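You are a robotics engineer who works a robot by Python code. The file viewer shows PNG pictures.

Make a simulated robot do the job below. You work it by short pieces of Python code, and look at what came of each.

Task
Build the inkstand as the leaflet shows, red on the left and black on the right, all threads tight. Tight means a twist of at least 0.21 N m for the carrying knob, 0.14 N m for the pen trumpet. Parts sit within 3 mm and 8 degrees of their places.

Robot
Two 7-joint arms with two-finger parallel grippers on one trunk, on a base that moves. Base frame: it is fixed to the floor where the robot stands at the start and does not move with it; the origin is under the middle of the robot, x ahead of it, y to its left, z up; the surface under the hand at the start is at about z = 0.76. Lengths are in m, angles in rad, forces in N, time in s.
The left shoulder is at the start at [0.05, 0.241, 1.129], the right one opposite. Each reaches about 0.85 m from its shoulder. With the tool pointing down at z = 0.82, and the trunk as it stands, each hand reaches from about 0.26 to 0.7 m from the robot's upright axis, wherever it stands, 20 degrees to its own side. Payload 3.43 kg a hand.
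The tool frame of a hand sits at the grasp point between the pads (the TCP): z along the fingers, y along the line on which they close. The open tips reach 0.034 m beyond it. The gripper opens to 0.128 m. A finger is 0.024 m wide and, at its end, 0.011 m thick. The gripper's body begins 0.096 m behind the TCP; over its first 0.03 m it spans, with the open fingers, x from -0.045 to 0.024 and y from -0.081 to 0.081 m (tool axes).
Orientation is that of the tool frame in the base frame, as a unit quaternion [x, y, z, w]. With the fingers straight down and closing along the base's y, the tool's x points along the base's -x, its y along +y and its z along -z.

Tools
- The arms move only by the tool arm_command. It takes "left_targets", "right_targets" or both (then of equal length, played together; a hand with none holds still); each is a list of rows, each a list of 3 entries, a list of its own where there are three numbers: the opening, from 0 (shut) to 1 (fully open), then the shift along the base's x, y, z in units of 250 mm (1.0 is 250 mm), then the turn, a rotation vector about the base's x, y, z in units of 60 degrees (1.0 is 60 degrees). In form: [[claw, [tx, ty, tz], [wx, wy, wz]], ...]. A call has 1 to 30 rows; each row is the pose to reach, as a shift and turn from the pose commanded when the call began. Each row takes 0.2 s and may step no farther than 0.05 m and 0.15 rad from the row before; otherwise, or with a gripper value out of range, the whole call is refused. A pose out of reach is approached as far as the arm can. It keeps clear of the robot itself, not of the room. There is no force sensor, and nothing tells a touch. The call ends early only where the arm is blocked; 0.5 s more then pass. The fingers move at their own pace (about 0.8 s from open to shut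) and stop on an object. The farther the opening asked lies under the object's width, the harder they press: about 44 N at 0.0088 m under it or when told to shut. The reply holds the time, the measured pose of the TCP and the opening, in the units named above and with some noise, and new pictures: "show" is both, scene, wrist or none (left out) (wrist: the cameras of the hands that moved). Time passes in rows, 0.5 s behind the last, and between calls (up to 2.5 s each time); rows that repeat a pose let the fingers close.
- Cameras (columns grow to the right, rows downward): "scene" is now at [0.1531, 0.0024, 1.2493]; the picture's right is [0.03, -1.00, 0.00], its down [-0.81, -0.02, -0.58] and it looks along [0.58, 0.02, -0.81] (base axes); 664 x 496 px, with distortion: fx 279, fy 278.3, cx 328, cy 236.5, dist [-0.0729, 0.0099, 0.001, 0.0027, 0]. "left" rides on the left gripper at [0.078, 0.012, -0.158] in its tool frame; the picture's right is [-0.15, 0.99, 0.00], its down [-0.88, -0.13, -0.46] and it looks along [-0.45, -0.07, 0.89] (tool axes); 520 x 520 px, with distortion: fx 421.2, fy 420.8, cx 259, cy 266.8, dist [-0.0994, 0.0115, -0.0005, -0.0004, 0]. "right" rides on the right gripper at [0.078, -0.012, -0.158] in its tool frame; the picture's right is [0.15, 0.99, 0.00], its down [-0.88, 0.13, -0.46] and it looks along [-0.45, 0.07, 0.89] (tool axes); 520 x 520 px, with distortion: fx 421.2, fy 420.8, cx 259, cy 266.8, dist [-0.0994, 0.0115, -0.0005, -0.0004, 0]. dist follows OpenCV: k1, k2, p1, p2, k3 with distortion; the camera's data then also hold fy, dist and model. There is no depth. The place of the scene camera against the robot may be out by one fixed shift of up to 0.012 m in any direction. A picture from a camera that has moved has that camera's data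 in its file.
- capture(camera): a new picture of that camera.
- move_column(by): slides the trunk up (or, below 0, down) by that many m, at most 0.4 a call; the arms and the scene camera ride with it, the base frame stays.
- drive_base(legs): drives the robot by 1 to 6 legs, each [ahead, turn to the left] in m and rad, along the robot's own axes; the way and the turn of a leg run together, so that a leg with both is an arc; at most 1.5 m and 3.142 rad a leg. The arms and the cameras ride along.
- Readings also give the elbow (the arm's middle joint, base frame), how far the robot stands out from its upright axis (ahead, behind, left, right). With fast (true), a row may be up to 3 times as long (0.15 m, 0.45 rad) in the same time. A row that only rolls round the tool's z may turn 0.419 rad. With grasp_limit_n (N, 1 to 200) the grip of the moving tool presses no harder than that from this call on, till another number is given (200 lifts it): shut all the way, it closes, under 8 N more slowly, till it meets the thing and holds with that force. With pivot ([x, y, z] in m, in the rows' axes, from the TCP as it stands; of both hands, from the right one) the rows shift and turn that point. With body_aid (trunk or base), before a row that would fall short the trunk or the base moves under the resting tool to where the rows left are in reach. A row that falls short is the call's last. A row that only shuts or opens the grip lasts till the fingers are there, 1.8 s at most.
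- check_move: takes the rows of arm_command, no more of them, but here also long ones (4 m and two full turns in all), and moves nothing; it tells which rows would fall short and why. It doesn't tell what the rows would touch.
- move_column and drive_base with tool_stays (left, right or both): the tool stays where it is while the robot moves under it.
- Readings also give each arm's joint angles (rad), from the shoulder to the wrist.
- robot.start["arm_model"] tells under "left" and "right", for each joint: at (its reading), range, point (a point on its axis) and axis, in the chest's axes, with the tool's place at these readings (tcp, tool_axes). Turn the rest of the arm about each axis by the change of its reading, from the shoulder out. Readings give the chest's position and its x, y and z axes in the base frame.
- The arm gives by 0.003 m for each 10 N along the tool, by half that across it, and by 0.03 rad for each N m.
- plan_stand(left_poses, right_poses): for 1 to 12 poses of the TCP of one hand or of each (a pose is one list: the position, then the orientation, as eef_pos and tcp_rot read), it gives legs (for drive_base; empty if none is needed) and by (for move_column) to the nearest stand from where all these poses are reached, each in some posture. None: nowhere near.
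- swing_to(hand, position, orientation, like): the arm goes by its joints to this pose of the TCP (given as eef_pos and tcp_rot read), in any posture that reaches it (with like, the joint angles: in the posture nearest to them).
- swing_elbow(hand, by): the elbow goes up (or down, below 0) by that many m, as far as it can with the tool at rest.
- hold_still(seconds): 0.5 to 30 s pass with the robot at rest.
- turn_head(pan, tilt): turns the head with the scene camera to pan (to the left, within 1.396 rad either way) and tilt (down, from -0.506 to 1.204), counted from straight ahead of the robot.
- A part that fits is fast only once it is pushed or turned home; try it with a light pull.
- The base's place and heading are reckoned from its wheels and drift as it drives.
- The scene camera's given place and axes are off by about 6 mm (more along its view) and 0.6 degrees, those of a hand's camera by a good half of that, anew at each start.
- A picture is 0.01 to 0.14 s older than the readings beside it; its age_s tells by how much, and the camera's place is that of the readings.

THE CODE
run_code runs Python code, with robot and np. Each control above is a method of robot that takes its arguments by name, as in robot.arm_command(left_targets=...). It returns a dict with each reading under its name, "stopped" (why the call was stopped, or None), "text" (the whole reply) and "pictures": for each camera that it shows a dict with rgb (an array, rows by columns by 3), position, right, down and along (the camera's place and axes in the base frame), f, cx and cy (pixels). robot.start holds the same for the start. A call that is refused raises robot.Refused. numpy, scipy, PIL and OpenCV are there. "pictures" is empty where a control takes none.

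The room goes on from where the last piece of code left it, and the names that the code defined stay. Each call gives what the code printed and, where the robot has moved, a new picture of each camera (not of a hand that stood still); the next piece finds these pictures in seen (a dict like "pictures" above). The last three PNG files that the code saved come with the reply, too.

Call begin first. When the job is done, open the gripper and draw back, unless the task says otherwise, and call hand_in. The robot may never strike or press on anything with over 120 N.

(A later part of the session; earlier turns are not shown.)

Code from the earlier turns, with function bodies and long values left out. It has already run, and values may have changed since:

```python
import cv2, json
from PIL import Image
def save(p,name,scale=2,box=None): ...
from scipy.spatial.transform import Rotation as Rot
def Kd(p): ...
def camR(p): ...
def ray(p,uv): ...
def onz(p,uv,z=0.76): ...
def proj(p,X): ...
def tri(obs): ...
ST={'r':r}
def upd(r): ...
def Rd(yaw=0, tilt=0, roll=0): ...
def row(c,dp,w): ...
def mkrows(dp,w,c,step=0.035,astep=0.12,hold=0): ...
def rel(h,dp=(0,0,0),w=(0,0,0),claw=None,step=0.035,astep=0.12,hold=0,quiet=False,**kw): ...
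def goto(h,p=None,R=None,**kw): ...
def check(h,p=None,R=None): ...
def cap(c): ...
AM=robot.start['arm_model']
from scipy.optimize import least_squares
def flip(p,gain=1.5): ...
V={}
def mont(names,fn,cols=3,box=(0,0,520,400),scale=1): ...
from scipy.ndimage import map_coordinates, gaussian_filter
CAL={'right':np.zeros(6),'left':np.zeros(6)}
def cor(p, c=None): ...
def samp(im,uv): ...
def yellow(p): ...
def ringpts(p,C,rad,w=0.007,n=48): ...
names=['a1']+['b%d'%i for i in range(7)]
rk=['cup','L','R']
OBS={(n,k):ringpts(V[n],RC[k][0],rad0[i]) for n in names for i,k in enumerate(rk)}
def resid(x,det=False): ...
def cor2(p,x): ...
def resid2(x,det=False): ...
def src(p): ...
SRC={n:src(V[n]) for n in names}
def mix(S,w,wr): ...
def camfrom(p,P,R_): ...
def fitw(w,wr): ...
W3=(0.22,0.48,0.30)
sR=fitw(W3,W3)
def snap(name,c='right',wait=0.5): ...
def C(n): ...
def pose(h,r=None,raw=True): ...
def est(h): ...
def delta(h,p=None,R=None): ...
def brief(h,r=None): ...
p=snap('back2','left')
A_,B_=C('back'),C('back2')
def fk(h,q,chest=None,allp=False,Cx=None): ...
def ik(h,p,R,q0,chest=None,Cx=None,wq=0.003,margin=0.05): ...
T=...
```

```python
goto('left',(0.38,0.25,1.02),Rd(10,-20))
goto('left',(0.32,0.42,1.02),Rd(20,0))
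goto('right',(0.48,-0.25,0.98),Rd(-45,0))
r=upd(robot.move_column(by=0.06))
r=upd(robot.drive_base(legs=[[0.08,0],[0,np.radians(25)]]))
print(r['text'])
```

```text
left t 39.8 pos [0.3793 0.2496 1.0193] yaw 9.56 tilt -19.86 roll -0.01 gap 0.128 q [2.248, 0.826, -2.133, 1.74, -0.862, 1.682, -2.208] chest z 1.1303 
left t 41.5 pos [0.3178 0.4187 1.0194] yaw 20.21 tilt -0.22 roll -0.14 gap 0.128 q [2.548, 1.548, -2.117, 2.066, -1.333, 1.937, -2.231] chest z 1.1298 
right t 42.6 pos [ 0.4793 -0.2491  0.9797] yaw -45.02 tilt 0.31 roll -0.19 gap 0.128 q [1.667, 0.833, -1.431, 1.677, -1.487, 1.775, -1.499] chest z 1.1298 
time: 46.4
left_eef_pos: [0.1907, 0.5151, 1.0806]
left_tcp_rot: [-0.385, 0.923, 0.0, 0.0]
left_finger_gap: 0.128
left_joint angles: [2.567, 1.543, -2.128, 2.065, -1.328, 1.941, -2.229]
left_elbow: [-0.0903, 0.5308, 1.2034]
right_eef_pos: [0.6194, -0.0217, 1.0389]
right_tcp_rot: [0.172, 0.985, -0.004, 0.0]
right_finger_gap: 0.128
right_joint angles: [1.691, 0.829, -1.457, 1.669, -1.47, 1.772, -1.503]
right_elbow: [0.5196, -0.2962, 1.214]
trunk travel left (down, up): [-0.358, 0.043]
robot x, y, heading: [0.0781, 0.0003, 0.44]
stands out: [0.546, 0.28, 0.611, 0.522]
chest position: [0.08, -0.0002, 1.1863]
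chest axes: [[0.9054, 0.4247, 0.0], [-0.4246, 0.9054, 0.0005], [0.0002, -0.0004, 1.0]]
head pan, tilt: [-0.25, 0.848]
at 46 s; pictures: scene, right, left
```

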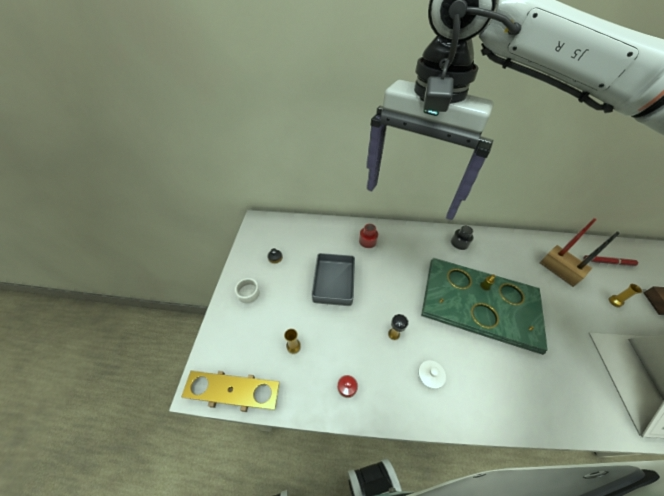

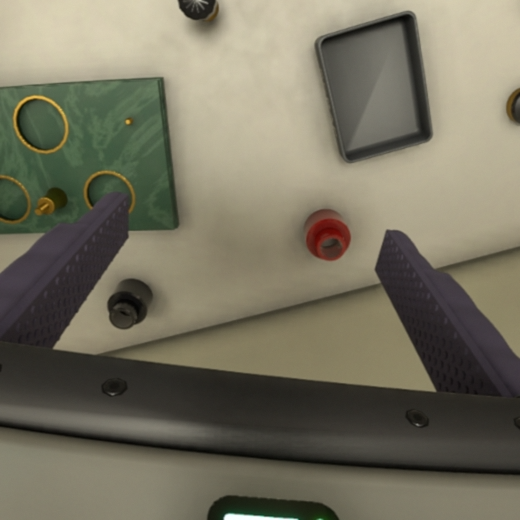

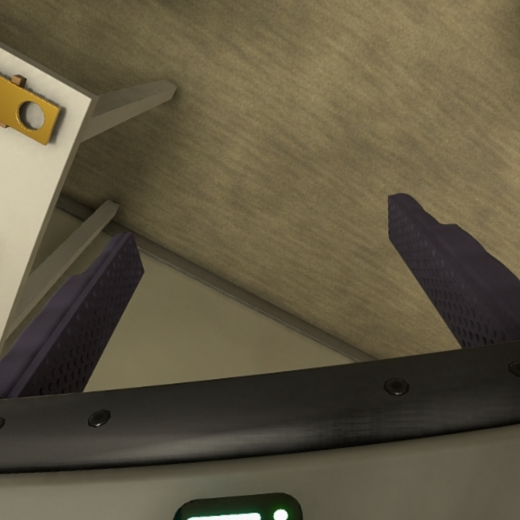

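```python
for n in names: V[n]['P'],V[n]['R']=mix(SRC[n],W3,W3)
LEAF=[np.array([0.497,-0.456,1.03]),np.array([0.555,-0.892,1.03]),np.array([0.37,-0.48,0.76])]
def segdist(a,b,c,d):
    t=np.linspace(0,1,40)[:,None]; A=a+(b-a)*t; B=c+(d-c)*t
    return np.sqrt(((A[:,None]-B[None])**2).sum(-1)).min()
def clear(q=None,h='right'):
    q=ST['r'][h+'_joint angles'] if q is None else q
    P,Rm,pts,ax=fk(h,q,allp=True)
    segs=[(pts[1],pts[3]),(pts[3],pts[5]),(pts[5],P)]
    return [round(min(segdist(a,b,LEAF[0],LEAF[1]),segdist(a,b,LEAF[0],LEAF[2])),3) for a,b in segs],pts[3]
print(clear())
def tour(lst,pre):
    out=[]
    for i,(p_,R_) in enumerate(lst):
        r=goto('right',p_,R_,astep=0.14); print('   clear',clear())
        if r['stopped']: break
        snap(pre+str(i)); out.append(pre+str(i))
    return out
n1=tour([((0.69,0.03,0.92),Rd(0,5)),((0.64,0.03,0.88),Rd(10,30)),((0.66,-0.05,0.92),Rd(45,20)),((0.70,-0.17,0.92),Rd(-30,20)),((0.70,-0.21,0.92),Rd(0,10))],'c')
mont(n1,'m.png')
```

```text
([np.float64(0.245), np.float64(0.245), np.float64(0.451)], array([ 0.5202, -0.2977,  1.2152]))
right t 47.8 pos [0.6894 0.0298 0.9202] yaw 0.08 tilt 4.99 roll 0.22 gap 0.128 q [1.496, 0.641, -1.552, 1.375, -1.703, 1.497, -1.965] chest z 1.1863 
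   clear ([np.float64(0.259), np.float64(0.259), np.float64(0.518)], array([ 0.5346, -0.2398,  1.1673]))
right t 49.4 pos [0.6406 0.0324 0.8803] yaw 10.17 tilt 30.21 roll -0.50 gap 0.128 q [1.414, 0.773, -1.719, 1.946, -2.313, 1.356, -1.564] chest z 1.1863 
   clear ([np.float64(0.212), np.float64(0.212), np.float64(0.473)], array([ 0.5241, -0.2811,  1.1466]))
right t 51.4 pos [ 0.6628 -0.0516  0.9195] yaw 44.90 tilt 19.94 roll 0.23 gap 0.128 q [1.541, 1.129, -1.679, 1.885, -1.773, 1.129, -2.684] chest z 1.1861 
   clear ([np.float64(0.169), np.float64(0.169), np.float64(0.38)], array([ 0.4795, -0.3796,  1.1795]))
right t 54.3 pos [ 0.699  -0.1709  0.9204] yaw -30.08 tilt 19.94 roll 0.27 gap 0.128 q [1.564, 1.154, -1.71, 1.803, -1.957, 1.449, -1.48] chest z 1.1889 
   clear ([np.float64(0.172), np.float64(0.172), np.float64(0.347)], array([ 0.4743, -0.3864,  1.1852]))
right t 56.7 pos [ 0.6993 -0.2111  0.9198] yaw 0.05 tilt 10.32 roll -0.02 gap 0.128 q [1.557, 1.304, -1.67, 1.707, -1.728, 1.34, -2.276] chest z 1.1889 
   clear ([np.float64(0.168), np.float64(0.165), np.float64(0.303)], array([ 0.4436, -0.4211,  1.1855]))
at 57 s; pictures: scene, right, m.png
```

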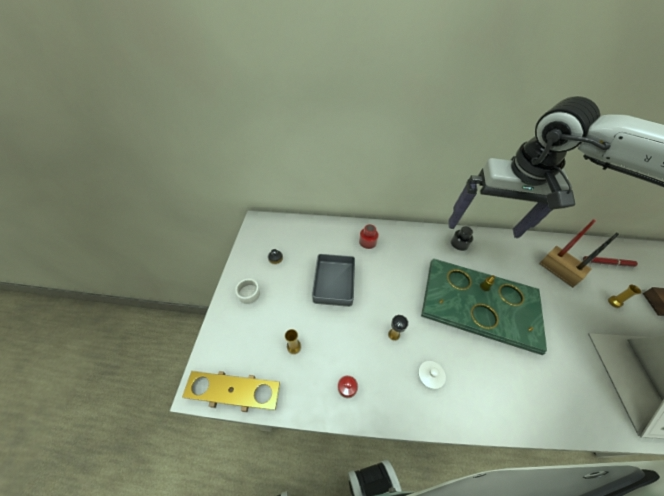

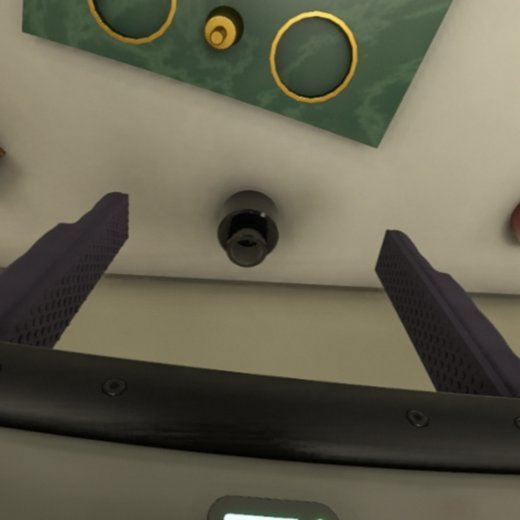

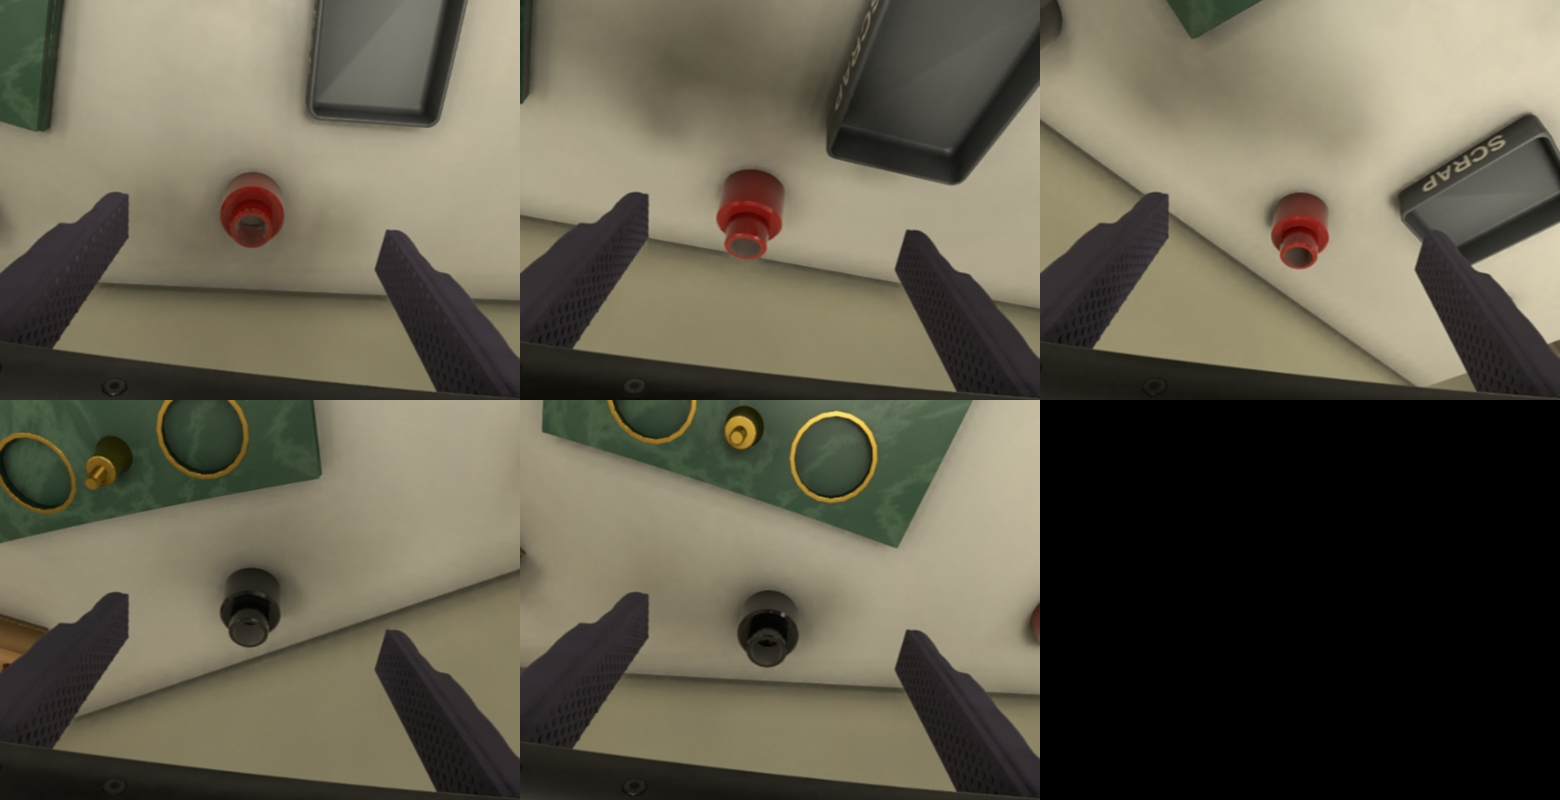

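```python
def circ(c,r,n=90,a0=0,a1=360):
    a=np.radians(np.linspace(a0,a1,n)); return np.array(c)+r*np.c_[np.cos(a),np.sin(a),0*a]
def crop(n,X,half=50,sc=5,curves=(),gain=1.0,pts=(),grid=False):
    p=C(n) if isinstance(n,str) else n
    u=proj(p,X) if len(X)==3 else np.array(X,float)
    u=np.round(u).astype(int); x0,y0=u[0]-half,u[1]-half
    M=np.array([[sc,0,-x0*sc],[0,sc,-y0*sc]],float)
    im=cv2.warpAffine(p['rgb'],M,(2*half*sc,2*half*sc),flags=cv2.INTER_CUBIC)
    im=np.clip(im*gain,0,255).astype(np.uint8) if gain>=1 else (255*(im/255.)**gain).astype(np.uint8)
    im=np.ascontiguousarray(im)
    cols=[(0,255,255),(0,255,0),(255,0,255),(255,255,0),(80,120,255),(255,255,255)]
    for i,cv in enumerate(curves):
        uv=(proj(p,cv)-[x0,y0])*sc
        for q in uv: cv2.circle(im,(int(round(q[0])),int(round(q[1]))),1,cols[i%6],-1)
    for q in pts:
        q=(np.array(q)-[x0,y0])*sc; cv2.circle(im,(int(round(q[0])),int(round(q[1]))),1,(255,0,0),-1)
    if grid:
        for g in range(0,700,10):
            if x0<g<x0+2*half: cv2.line(im,((g-x0)*sc,0),((g-x0)*sc,6),(255,255,255));cv2.putText(im,str(g),((g-x0)*sc-12,17),0,0.35,(255,255,255))
            if y0<g<y0+2*half: cv2.line(im,(0,(g-y0)*sc),(6,(g-y0)*sc),(255,255,255));cv2.putText(im,str(g),(8,(g-y0)*sc+4),0,0.35,(255,255,255))
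    cv2.putText(im,'%s x0=%d y0=%d /%d'%(n if isinstance(n,str) else '',x0,y0,sc),(40,im.shape[0]-8),0,0.5,(255,255,255))
    return im
def tile(ims,fn='m.png',cols=3):
    ims=list(ims)
    cols=min(cols,len(ims))
    while len(ims)%cols: ims.append(ims[0]*0)
    Image.fromarray(np.vstack([np.hstack(ims[i:i+cols]) for i in range(0,len(ims),cols)])).save(fn)
print(tri([(C('c0'),(251,225)),(C('c1'),(226,245)),(C('c2'),(258,254))]))
print(tri([(C('c3'),(249,228)),(C('c4'),(246,247))]))
tile([crop(n,(0.72,0.03,0.785),grid=True) for n in ['c0','c1','c2']]+[crop(n,(0.765,-0.21,0.785),grid=True,gain=0.6) for n in ['c3','c4']])
```

```text
(array([0.7277, 0.03  , 0.8111]), [array([0.1, 2.3]), array([-1.3, -1.2]), array([ 1.8, -0.2])])
(array([ 0.7707, -0.2117,  0.8066]), [array([-0.1, -0.1]), array([0. , 0.1])])
at 57 s; pictures: m.png
```

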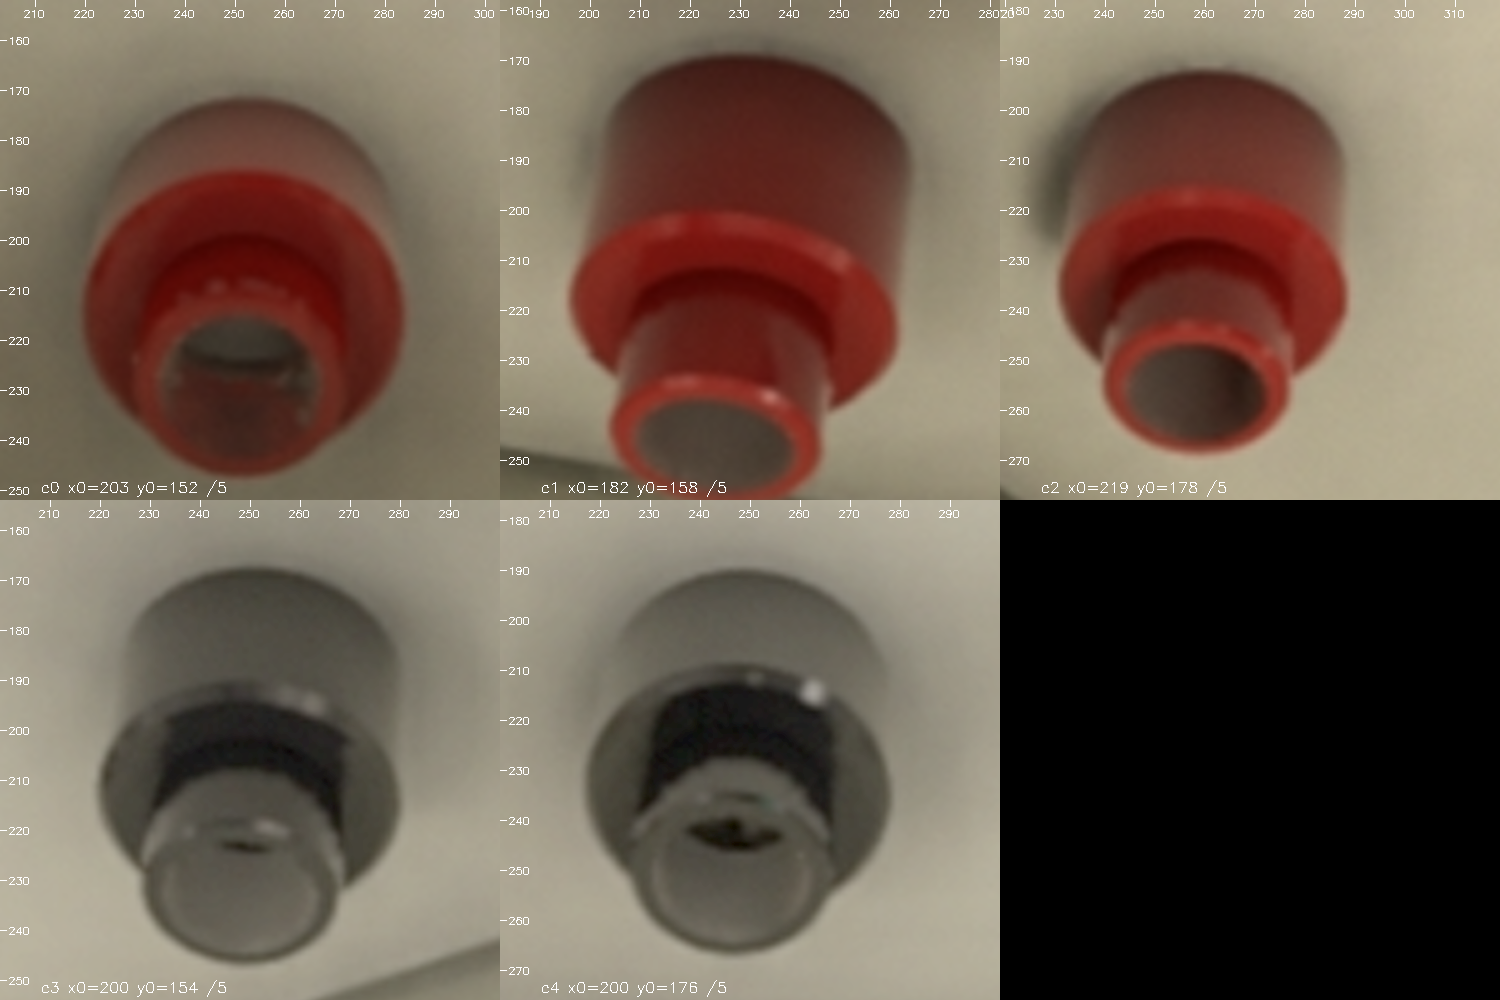

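```python
def snapedges(p,c,r,arcs,win=3.0,step=6,thr=3.0):
    im=p['rgb'].astype(float); d=p['position']-np.array(c); a0=np.degrees(np.arctan2(d[1],d[0]))
    A=np.radians(np.concatenate([np.arange(a,b+.1,step) for a,b in arcs])+a0)
    U=np.c_[np.cos(A),np.sin(A),0*A]; Tn=np.c_[-np.sin(A),np.cos(A),0*A]
    X=np.array(c)+r*U; uv=proj(p,X); t=proj(p,X+1e-4*Tn)-uv; nn=np.c_[t[:,1],-t[:,0]]; nn/=np.linalg.norm(nn,axis=1,keepdims=True)
    ss=np.arange(-win-1,win+1.01,0.25); G=uv[:,None]+ss[None,:,None]*nn[:,None]
    prof=np.stack([samp(gaussian_filter(im[...,k],0.6),G) for k in range(3)],-1)
    g=np.linalg.norm(prof[:,4:]-prof[:,:-4],axis=-1); sc=ss[2:-2]
    g2=g*np.exp(-0.5*(sc/(win*1.2))**2)
    i=g2.argmax(1); out=[];An=[]
    for k,j in enumerate(i):
        if j<2 or j>len(sc)-3 or g[k,j]<thr or uv[k].min()<3 or uv[k].max()>516: continue
        lo,hi=max(0,j-5),min(len(sc),j+6); w=np.clip(g[k,lo:hi]-0.6*g[k,j],0,None)
        out.append(uv[k]+nn[k]*(w*sc[lo:hi]).sum()/w.sum()); An.append(A[k])
    return np.array(out).reshape(-1,2),np.array(An)
def fitrev(views,xy,circs,wins=(4,2.5,1.5),fix=(),show=True,half=50,sc=5,gain=1.0,zc=None,pr=True):
    # circs: list of (z,r,arcs); fix: names like 'z0','r1'
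    Cs=[C(n) if isinstance(n,str) else n for n in views]
    x=np.r_[xy,np.ravel([c[:2] for c in circs])].astype(float)
    nm=['x','y']+[a+str(i) for i in range(len(circs)) for a in 'zr']
    free=np.array([not(n in fix or n[0] in fix) for n in nm])
    for win in wins:
        E=[(p,i)+snapedges(p,(x[0],x[1],x[2+2*i]),x[3+2*i],c[2],win) for p in Cs for i,c in enumerate(circs)]
        def f(v):
            y=x.copy(); y[free]=v; out=[]
            for p,i,uv,A in E:
                if len(uv)==0: continue
                X=np.array([y[0],y[1],y[2+2*i]])+y[3+2*i]*np.c_[np.cos(A),np.sin(A),0*A]
                u=proj(p,X); t=proj(p,X+1e-4*np.c_[-np.sin(A),np.cos(A),0*A])-u; t/=np.linalg.norm(t,axis=1,keepdims=True)
                out.append((uv-u)[:,0]*t[:,1]-(uv-u)[:,1]*t[:,0])
            return np.concatenate(out)
        so_=least_squares(f,x[free],loss='cauchy',f_scale=0.5,x_scale=0.001); x[free]=so_.x
    if pr: print('xy',x[:2],'z,r',np.round(x[2:].reshape(-1,2),4).tolist(),'mad px %.2f n %d'%(np.median(abs(so_.fun)),len(so_.fun)))
    ims=[]
    if show:
        zc=np.mean(x[2::2]) if zc is None else zc
        for n,p in zip(views,Cs):
            ims.append(crop(n,(x[0],x[1],zc),half,sc,[circ((x[0],x[1],x[2+2*i]),x[3+2*i],60) for i in range(len(circs))],gain))
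    return x,ims
ALL=[(0,354)]
xr,i1=fitrev(['c0','c1','c2'],(0.7275,0.030),[(0.811,0.0135,ALL),(0.792,0.0215,[(-115,115)]),(0.760,0.0215,[(-60,60)])])
xb,i2=fitrev(['c3','c4'],(0.769,-0.2117),[(0.811,0.0135,[(90,270)]),(0.792,0.0215,[(-115,115)]),(0.760,0.0215,[(-60,60)])],gain=0.6)
tile(i1+i2)
```

```text
xy [0.7291 0.0303] z,r [[0.812, 0.0149], [0.7909, 0.0238], [0.7617, 0.0245]] mad px 0.31 n 355
xy [ 0.7693 -0.2115] z,r [[0.8135, 0.0147], [0.7924, 0.0236], [0.7629, 0.0239]] mad px 0.07 n 182
at 57 s; pictures: m.png
```

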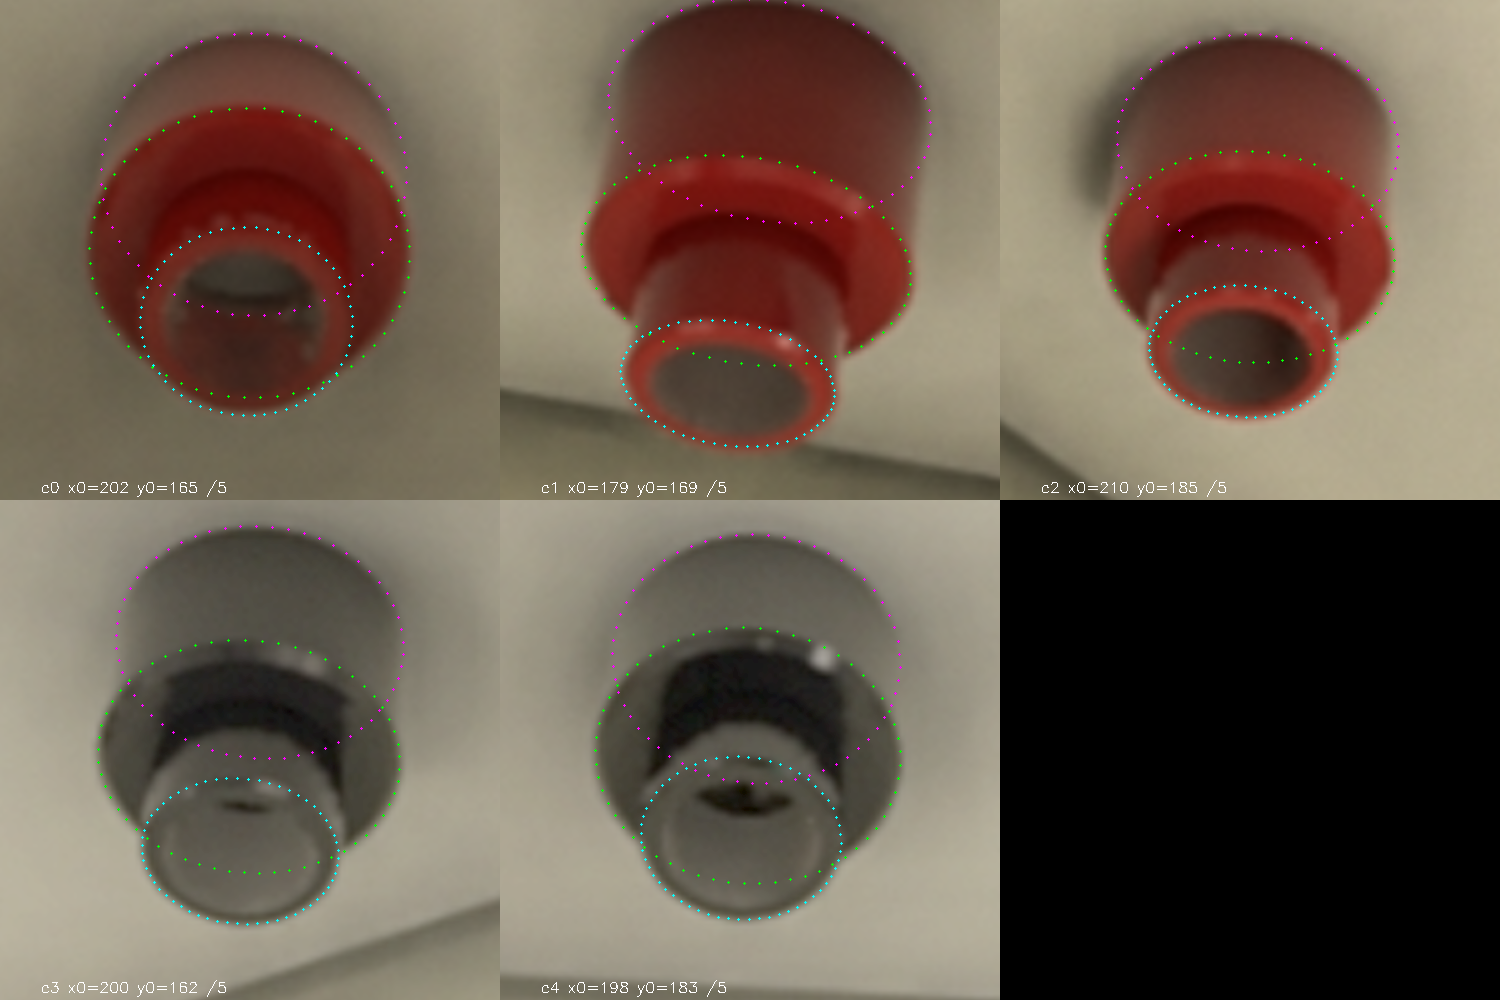

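```python
goto('right',(0.66,-0.25,1.03),Rd(-30,10)); print(clear())
check('right',(0.66,-0.42,1.04),Rd(-50,15))
goto('right',(0.66,-0.34,1.04),Rd(-50,15)); print(clear()); snap('d0')
goto('right',(0.66,-0.42,1.04),Rd(-60,15)); print(clear()); snap('d1')
mont(['d0','d1'],'m.png',2,scale=1.5)
```

```text
right t 58.7 pos [ 0.6607 -0.2485  1.0287] yaw -30.12 tilt 9.75 roll -0.04 gap 0.128 q [1.726, 1.398, -1.513, 1.82, -1.662, 1.737, -1.777] chest z 1.1889 
([np.float64(0.188), np.float64(0.188), np.float64(0.263)], array([ 0.421 , -0.4407,  1.2013]))
every row is in reach
right t 59.9 pos [ 0.6597 -0.3401  1.0407] yaw -49.60 tilt 14.84 roll -0.28 gap 0.128 q [1.724, 1.539, -1.473, 1.789, -1.777, 1.808, -1.642] chest z 1.1889 
([np.float64(0.2), np.float64(0.193), np.float64(0.2)], array([ 0.3854, -0.4653,  1.1954]))
right t 61.5 pos [ 0.66   -0.4197  1.0411] yaw -60.53 tilt 15.21 roll 0.03 gap 0.128 q [1.71, 1.628, -1.438, 1.651, -1.831, 1.819, -1.693] chest z 1.1851 
([np.float64(0.209), np.float64(0.191), np.float64(0.167)], array([ 0.3619, -0.4771,  1.188 ]))
at 62 s; pictures: scene, right, m.png
```

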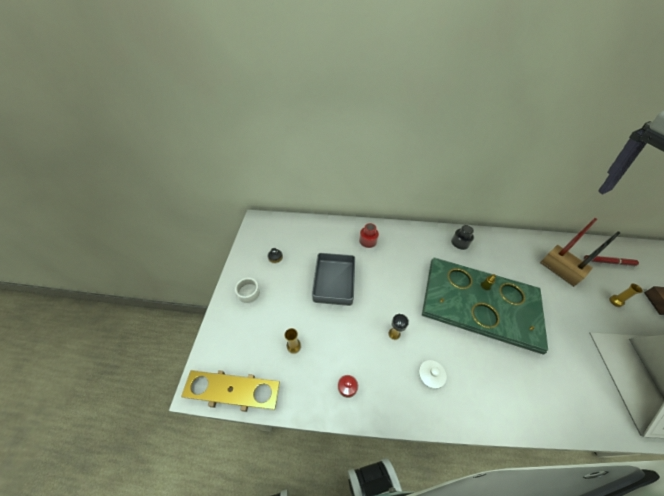

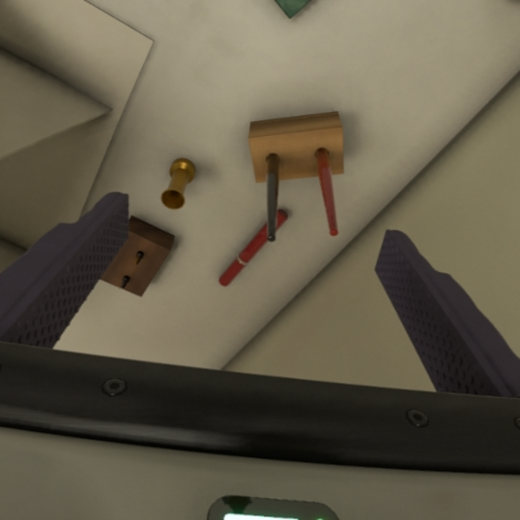

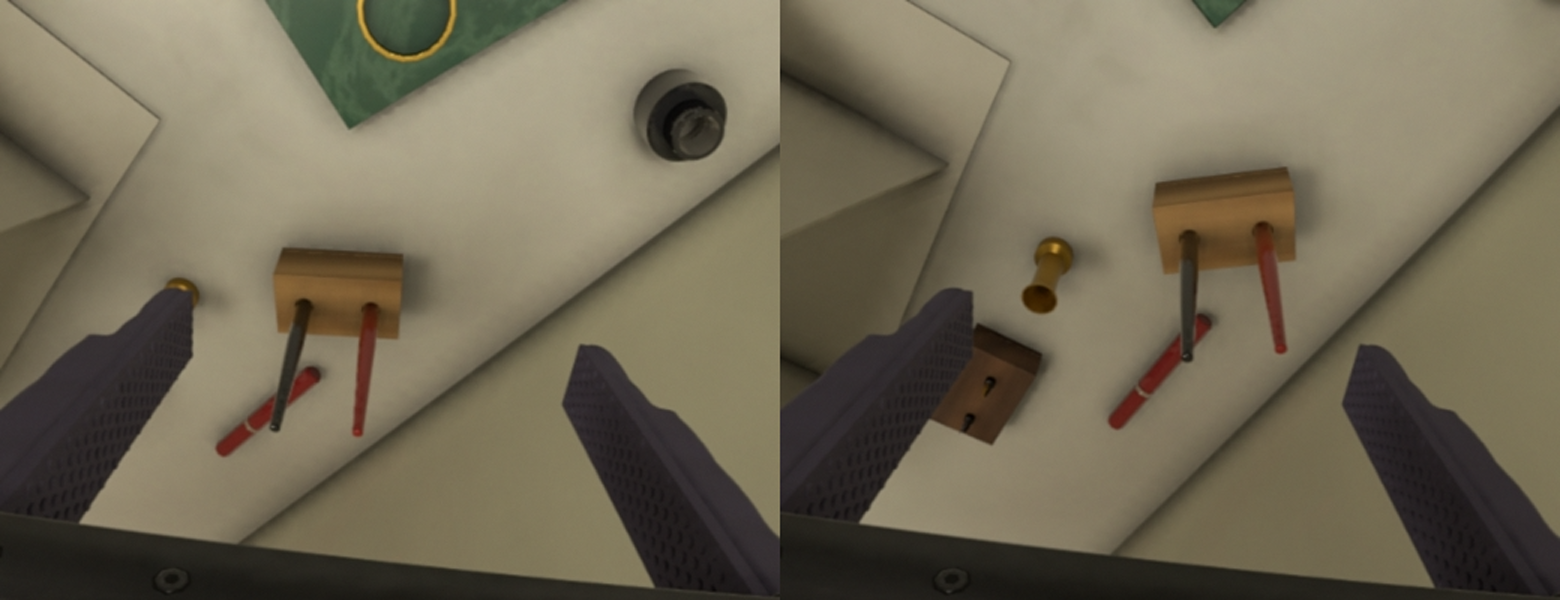

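```python
goto('right',(0.62,-0.25,1.0),Rd(-45,5))
n2=tour([((0.62,-0.23,0.90),Rd(-10,0)),((0.60,-0.22,0.88),Rd(-100,0)),((0.60,-0.25,0.90),Rd(-190,0)),((0.58,-0.22,0.88),Rd(-100,25)),((0.57,-0.23,0.88),Rd(-30,28))],'e')
mont(n2,'m.png')
```

```text
right t 63.6 pos [ 0.6221 -0.2522  0.9993] yaw -44.97 tilt 4.84 roll -0.10 gap 0.128 q [1.593, 1.475, -1.433, 1.909, -1.6, 1.73, -1.492] chest z 1.1851 
right t 65.5 pos [ 0.6175 -0.229   0.9008] yaw -9.72 tilt -0.02 roll 0.29 gap 0.128 q [1.395, 1.436, -1.534, 1.873, -1.632, 1.443, -2.093] chest z 1.1851 
   clear ([np.float64(0.168), np.float64(0.153), np.float64(0.257)], array([ 0.4126, -0.4466,  1.175 ]))
right t 68.8 pos [ 0.6013 -0.2191  0.8801] yaw -100.24 tilt -0.27 roll 0.03 gap 0.128 q [1.307, 1.433, -1.518, 1.929, -1.677, 1.384, -0.449] chest z 1.1878 
   clear ([np.float64(0.166), np.float64(0.149), np.float64(0.259)], array([ 0.4121, -0.4468,  1.1725]))
right t 72.1 pos [ 0.5987 -0.2505  0.9007] yaw 169.77 tilt 0.22 roll -0.22 gap 0.128 q [1.262, 1.524, -1.419, 1.934, -1.635, 1.428, 1.031] chest z 1.1878 
   clear ([np.float64(0.185), np.float64(0.155), np.float64(0.229)], array([ 0.3895, -0.4622,  1.1802]))
right t 75.5 pos [ 0.5808 -0.2181  0.8805] yaw -99.92 tilt 25.09 roll 0.23 gap 0.128 q [1.318, 1.152, -1.571, 1.89, -1.836, 1.813, -0.208] chest z 1.189 
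   clear ([np.float64(0.144), np.float64(0.144), np.float64(0.282)], array([ 0.4703, -0.3852,  1.1528]))
right t 78.2 pos [ 0.5698 -0.2313  0.8784] yaw -29.61 tilt 28.09 roll -0.24 gap 0.128 q [1.335, 1.478, -1.742, 2.374, -2.347, 1.491, -1.166] chest z 1.1849 
   clear ([np.float64(0.171), np.float64(0.159), np.float64(0.257)], array([ 0.3999, -0.455 ,  1.1703]))
at 79 s; pictures: scene, right, m.png
```

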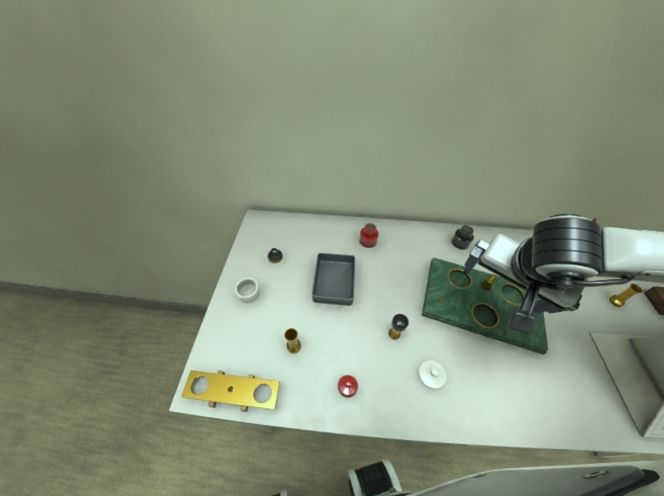

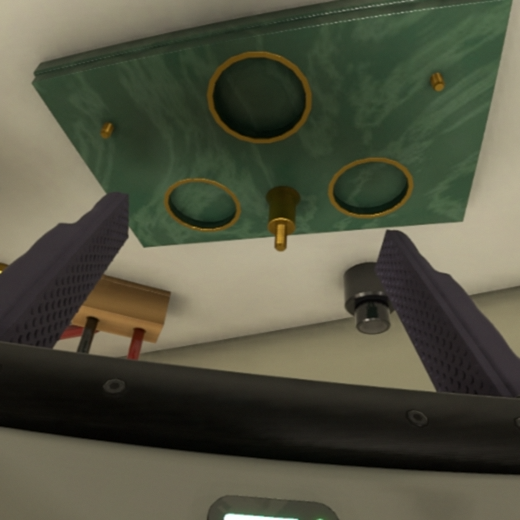

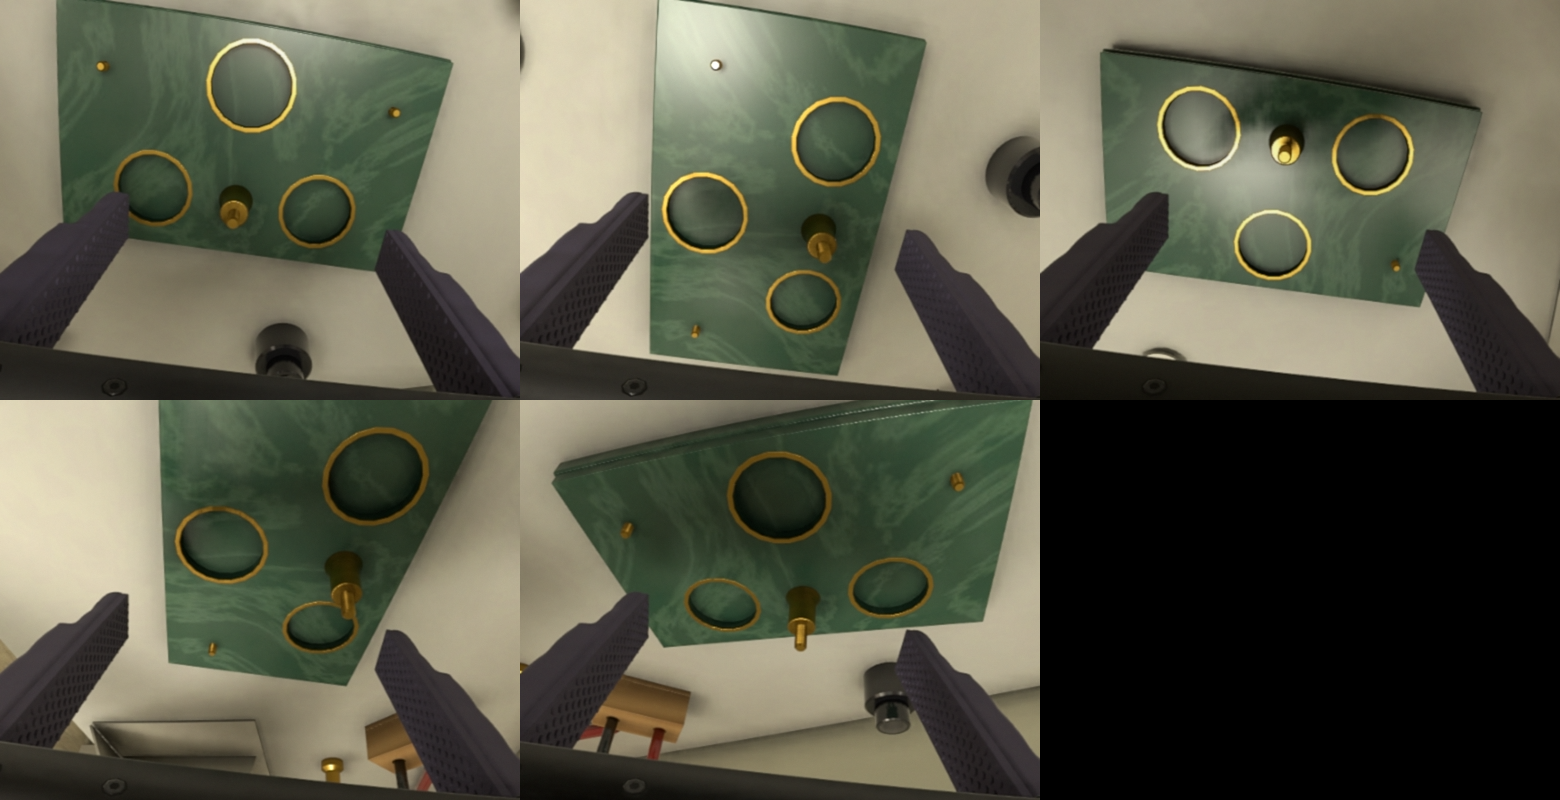

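```python
old=sR.x[7:].reshape(3,3)
for n in n2+['c3','c4']:
    for i,k in enumerate(rk):
        OBS[n,k]=ringpts(C(n),(old[i,0],old[i,1],0.782),old[i,2],w=0.008)
def joint(sets,x0=None):
    # sets: list of view lists, each with own rigid xy shift/rot of the base
    def f(x,det=False):
        out=[];D={}
        for j,ns in enumerate(sets):
            sh=np.zeros(4) if j==0 else x[16+4*(j-1):20+4*(j-1)]
            c,s_=np.cos(sh[2]),np.sin(sh[2])
            for n in ns:
                p=cor(camfrom(V[n],V[n]['P'],V[n]['R']),x[:6])
                for i,k in enumerate(rk):
                    uv=OBS[n,k]
                    if len(uv)<20: continue
                    cc=np.array([[c,-s_],[s_,c]])@(x[7+3*i:9+3*i]-[0.6,-0.24])+[0.6,-0.24]+sh[:2]
                    d=onz(p,uv,x[6]+sh[3])[:,:2]-cc
                    e=(np.linalg.norm(d,axis=1)-x[9+3*i])*1000; out.append(e)
                    if det:
                        u=d/np.linalg.norm(d,axis=1,keepdims=True); D[n,k]=(np.linalg.lstsq(np.c_[u,np.ones(len(u))],e,rcond=None)[0],cc)
        out.append(x[:3]/0.004*0.3);out.append(x[3:6]/0.006*0.3)
        return D if det else np.concatenate(out)
    s=least_squares(f,np.r_[sR.x,np.zeros(4*(len(sets)-1))],loss='soft_l1',f_scale=0.3,x_scale=0.001)
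    return s,f(s.x,True)
sJ,D=joint([names,n2+['c3','c4']])
print(sJ.x,np.std(sJ.fun))
for k,v in D.items():
    if k[0][0] in 'ce': print(k,np.round(v[0],2),v[1])
tile([crop('e4',(370,187),55,5,gain=0.7,grid=True),crop('e4',(283,218),55,5,gain=0.7,grid=True),crop('e4',(436,82),55,5,gain=0.7,grid=True),crop('e3',(222,145),55,5,gain=0.7,grid=True),crop('e3',(344,185),55,5,gain=0.7,grid=True),crop('e1',(316,141),55,5,gain=0.7,grid=True)])
```

```text
[ 0.002  -0.0014 -0.0061 -0.0034 -0.003   0.0042  0.7817  0.5513 -0.234   0.0268  0.6369 -0.1914  0.0258  0.615  -0.3054  0.0258  0.0019  0.0039
  0.0076 -0.0005] 0.25000731405542675
('e0', 'cup') [ 0.22 -0.27 -0.01] [ 0.5532 -0.2305]
('e0', 'L') [ 0.21 -0.2   0.04] [ 0.6384 -0.1872]
('e0', 'R') [ 0.24 -0.29  0.08] [ 0.6174 -0.3013]
('e1', 'cup') [ 0.02 -0.12  0.05] [ 0.5532 -0.2305]
('e1', 'L') [0.13 0.05 0.03] [ 0.6384 -0.1872]
('e1', 'R') [ 0.1  -0.1   0.04] [ 0.6174 -0.3013]
('e2', 'cup') [-0.01  0.21  0.05] [ 0.5532 -0.2305]
('e2', 'L') [0.3  0.19 0.05] [ 0.6384 -0.1872]
('e2', 'R') [0.18 0.04 0.08] [ 0.6174 -0.3013]
('e3', 'cup') [-0.64  0.06  0.1 ] [ 0.5532 -0.2305]
('e3', 'L') [-0.29  0.34  0.15] [ 0.6384 -0.1872]
('e3', 'R') [-0.42 -0.11  0.05] [ 0.6174 -0.3013]
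('e4', 'cup') [0.05 0.04 0.01] [ 0.5532 -0.2305]
('e4', 'L') [-0.18 -0.09 -0.09] [ 0.6384 -0.1872]
('e4', 'R') [-0.28  0.15 -0.09] [ 0.6174 -0.3013]
('c3', 'L') [ 0.18 -0.07  0.05] [ 0.6384 -0.1872]
('c3', 'R') [ 0.11 -0.08  0.02] [ 0.6174 -0.3013]
('c4', 'L') [0.08 0.26 0.03] [ 0.6384 -0.1872]
at 79 s; pictures: m.png
```

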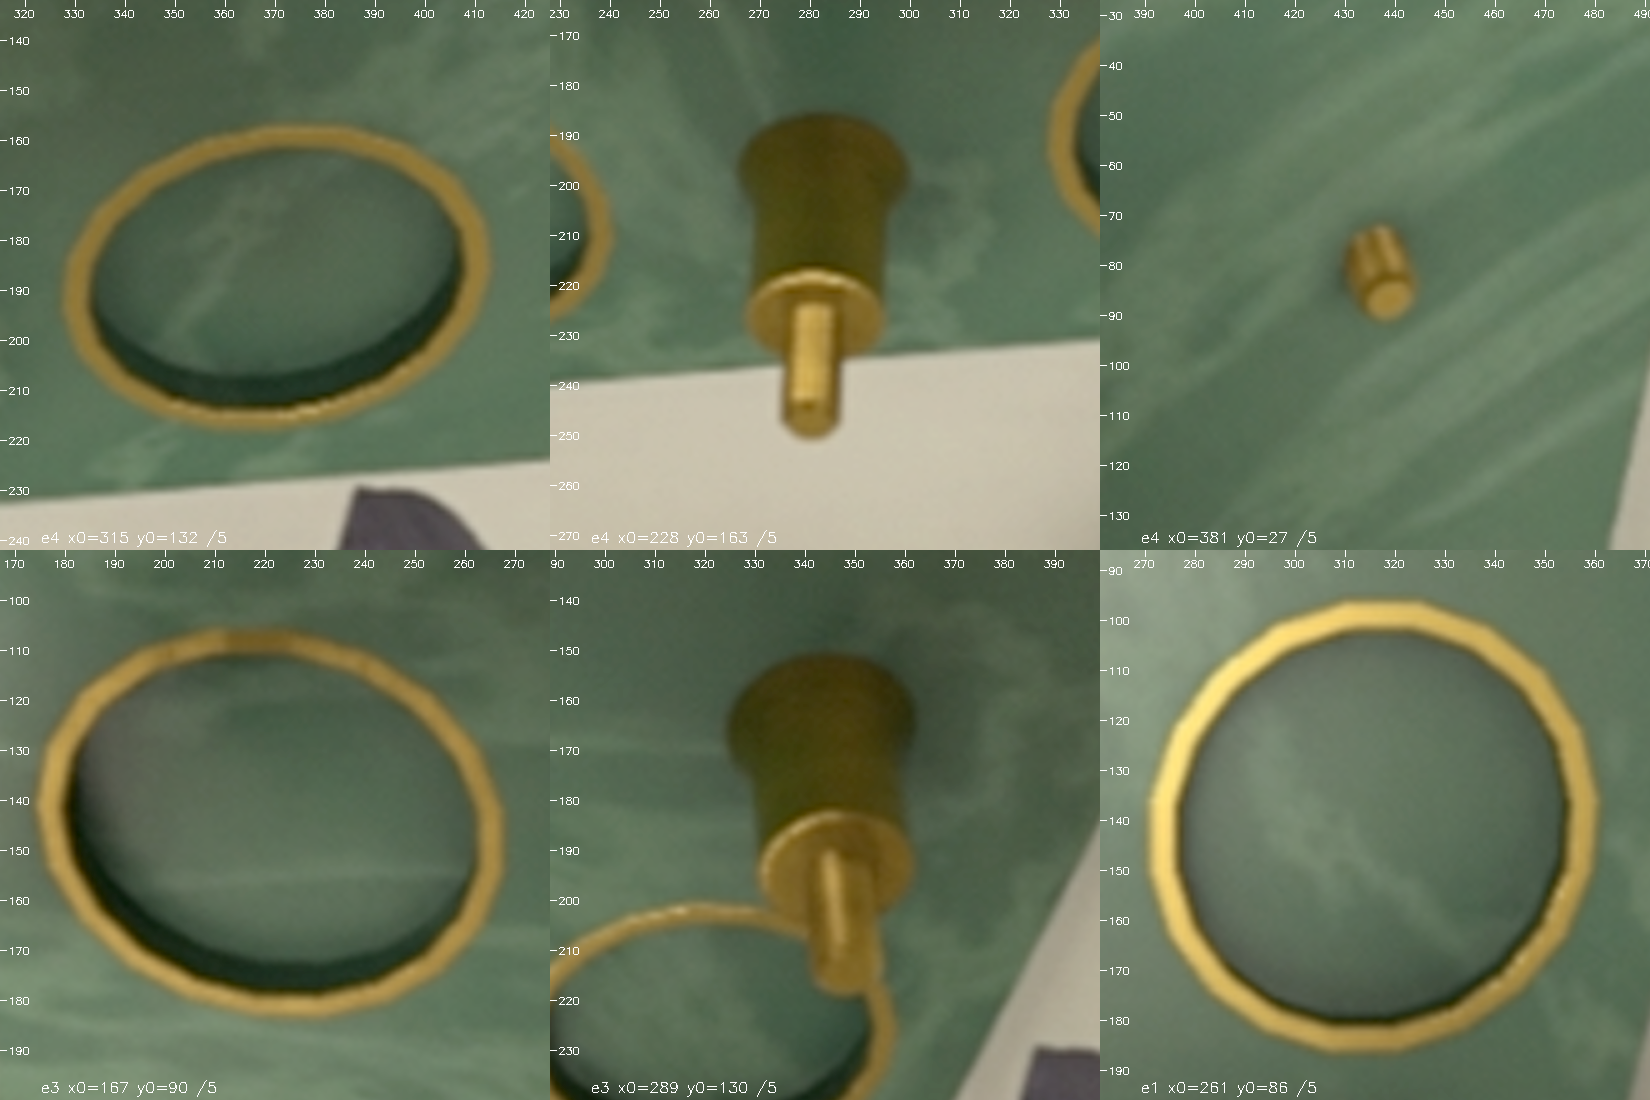

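```python
CAL['right']=sJ.x[:6].copy()
RING={k:D['e0',k][1] for k in rk}
xL,i1=fitrev(n2,RING['L'],[(0.7812,0.0243,ALL),(0.7812,0.0273,ALL)],wins=(1.5,1.2),half=55)
x_,i2=fitrev(['e3','e4'],RING['R'],[(0.775,0.0243,[(150,210)])],wins=(2,1.5),fix=('x','y','r'),half=55)
xC,i3=fitrev(n2,RING['cup'],[(0.7812,0.0253,ALL),(0.7812,0.0283,ALL)],wins=(1.5,1.2),half=55)
x_,i4=fitrev(['e3','e4'],RING['cup'],[(0.775,0.0253,[(150,210)])],wins=(2,1.5),fix=('x','y','r'),half=55)
P0=(RING['L']+RING['R'])/2; print(P0)
print(tri([(C('e4'),(280.5,247)),(C('e3'),(348.5,214)),(C('e0'),(233,221))]))
xP,i5=fitrev(n2,P0,[(0.781,0.011,[(-70,70)]),(0.8065,0.0085,[(-110,110)]),(0.8265,0.0035,[(110,250)])],wins=(3,2,1.2),half=45,sc=6,gain=0.7)
tile(i5)
```

```text
xy [ 0.6385 -0.1871] z,r [[0.7807, 0.0245], [0.781, 0.0274]] mad px 0.26 n 600
xy [ 0.6174 -0.3013] z,r [[0.7738, 0.0243]] mad px 0.16 n 22
xy [ 0.5532 -0.2304] z,r [[0.7812, 0.0254], [0.7814, 0.0283]] mad px 0.25 n 600
xy [ 0.5532 -0.2305] z,r [[0.7739, 0.0253]] mad px 0.35 n 17
[ 0.6279 -0.2443]
(array([ 0.6275, -0.2439,  0.8236]), [array([-0.1, -0.1]), array([-0.5, -0.2]), array([0.1, 0.6])])
xy [ 0.6281 -0.2444] z,r [[0.7807, 0.0117], [0.8062, 0.0087], [0.8232, 0.0037]] mad px 0.20 n 420
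at 79 s; pictures: m.png
```

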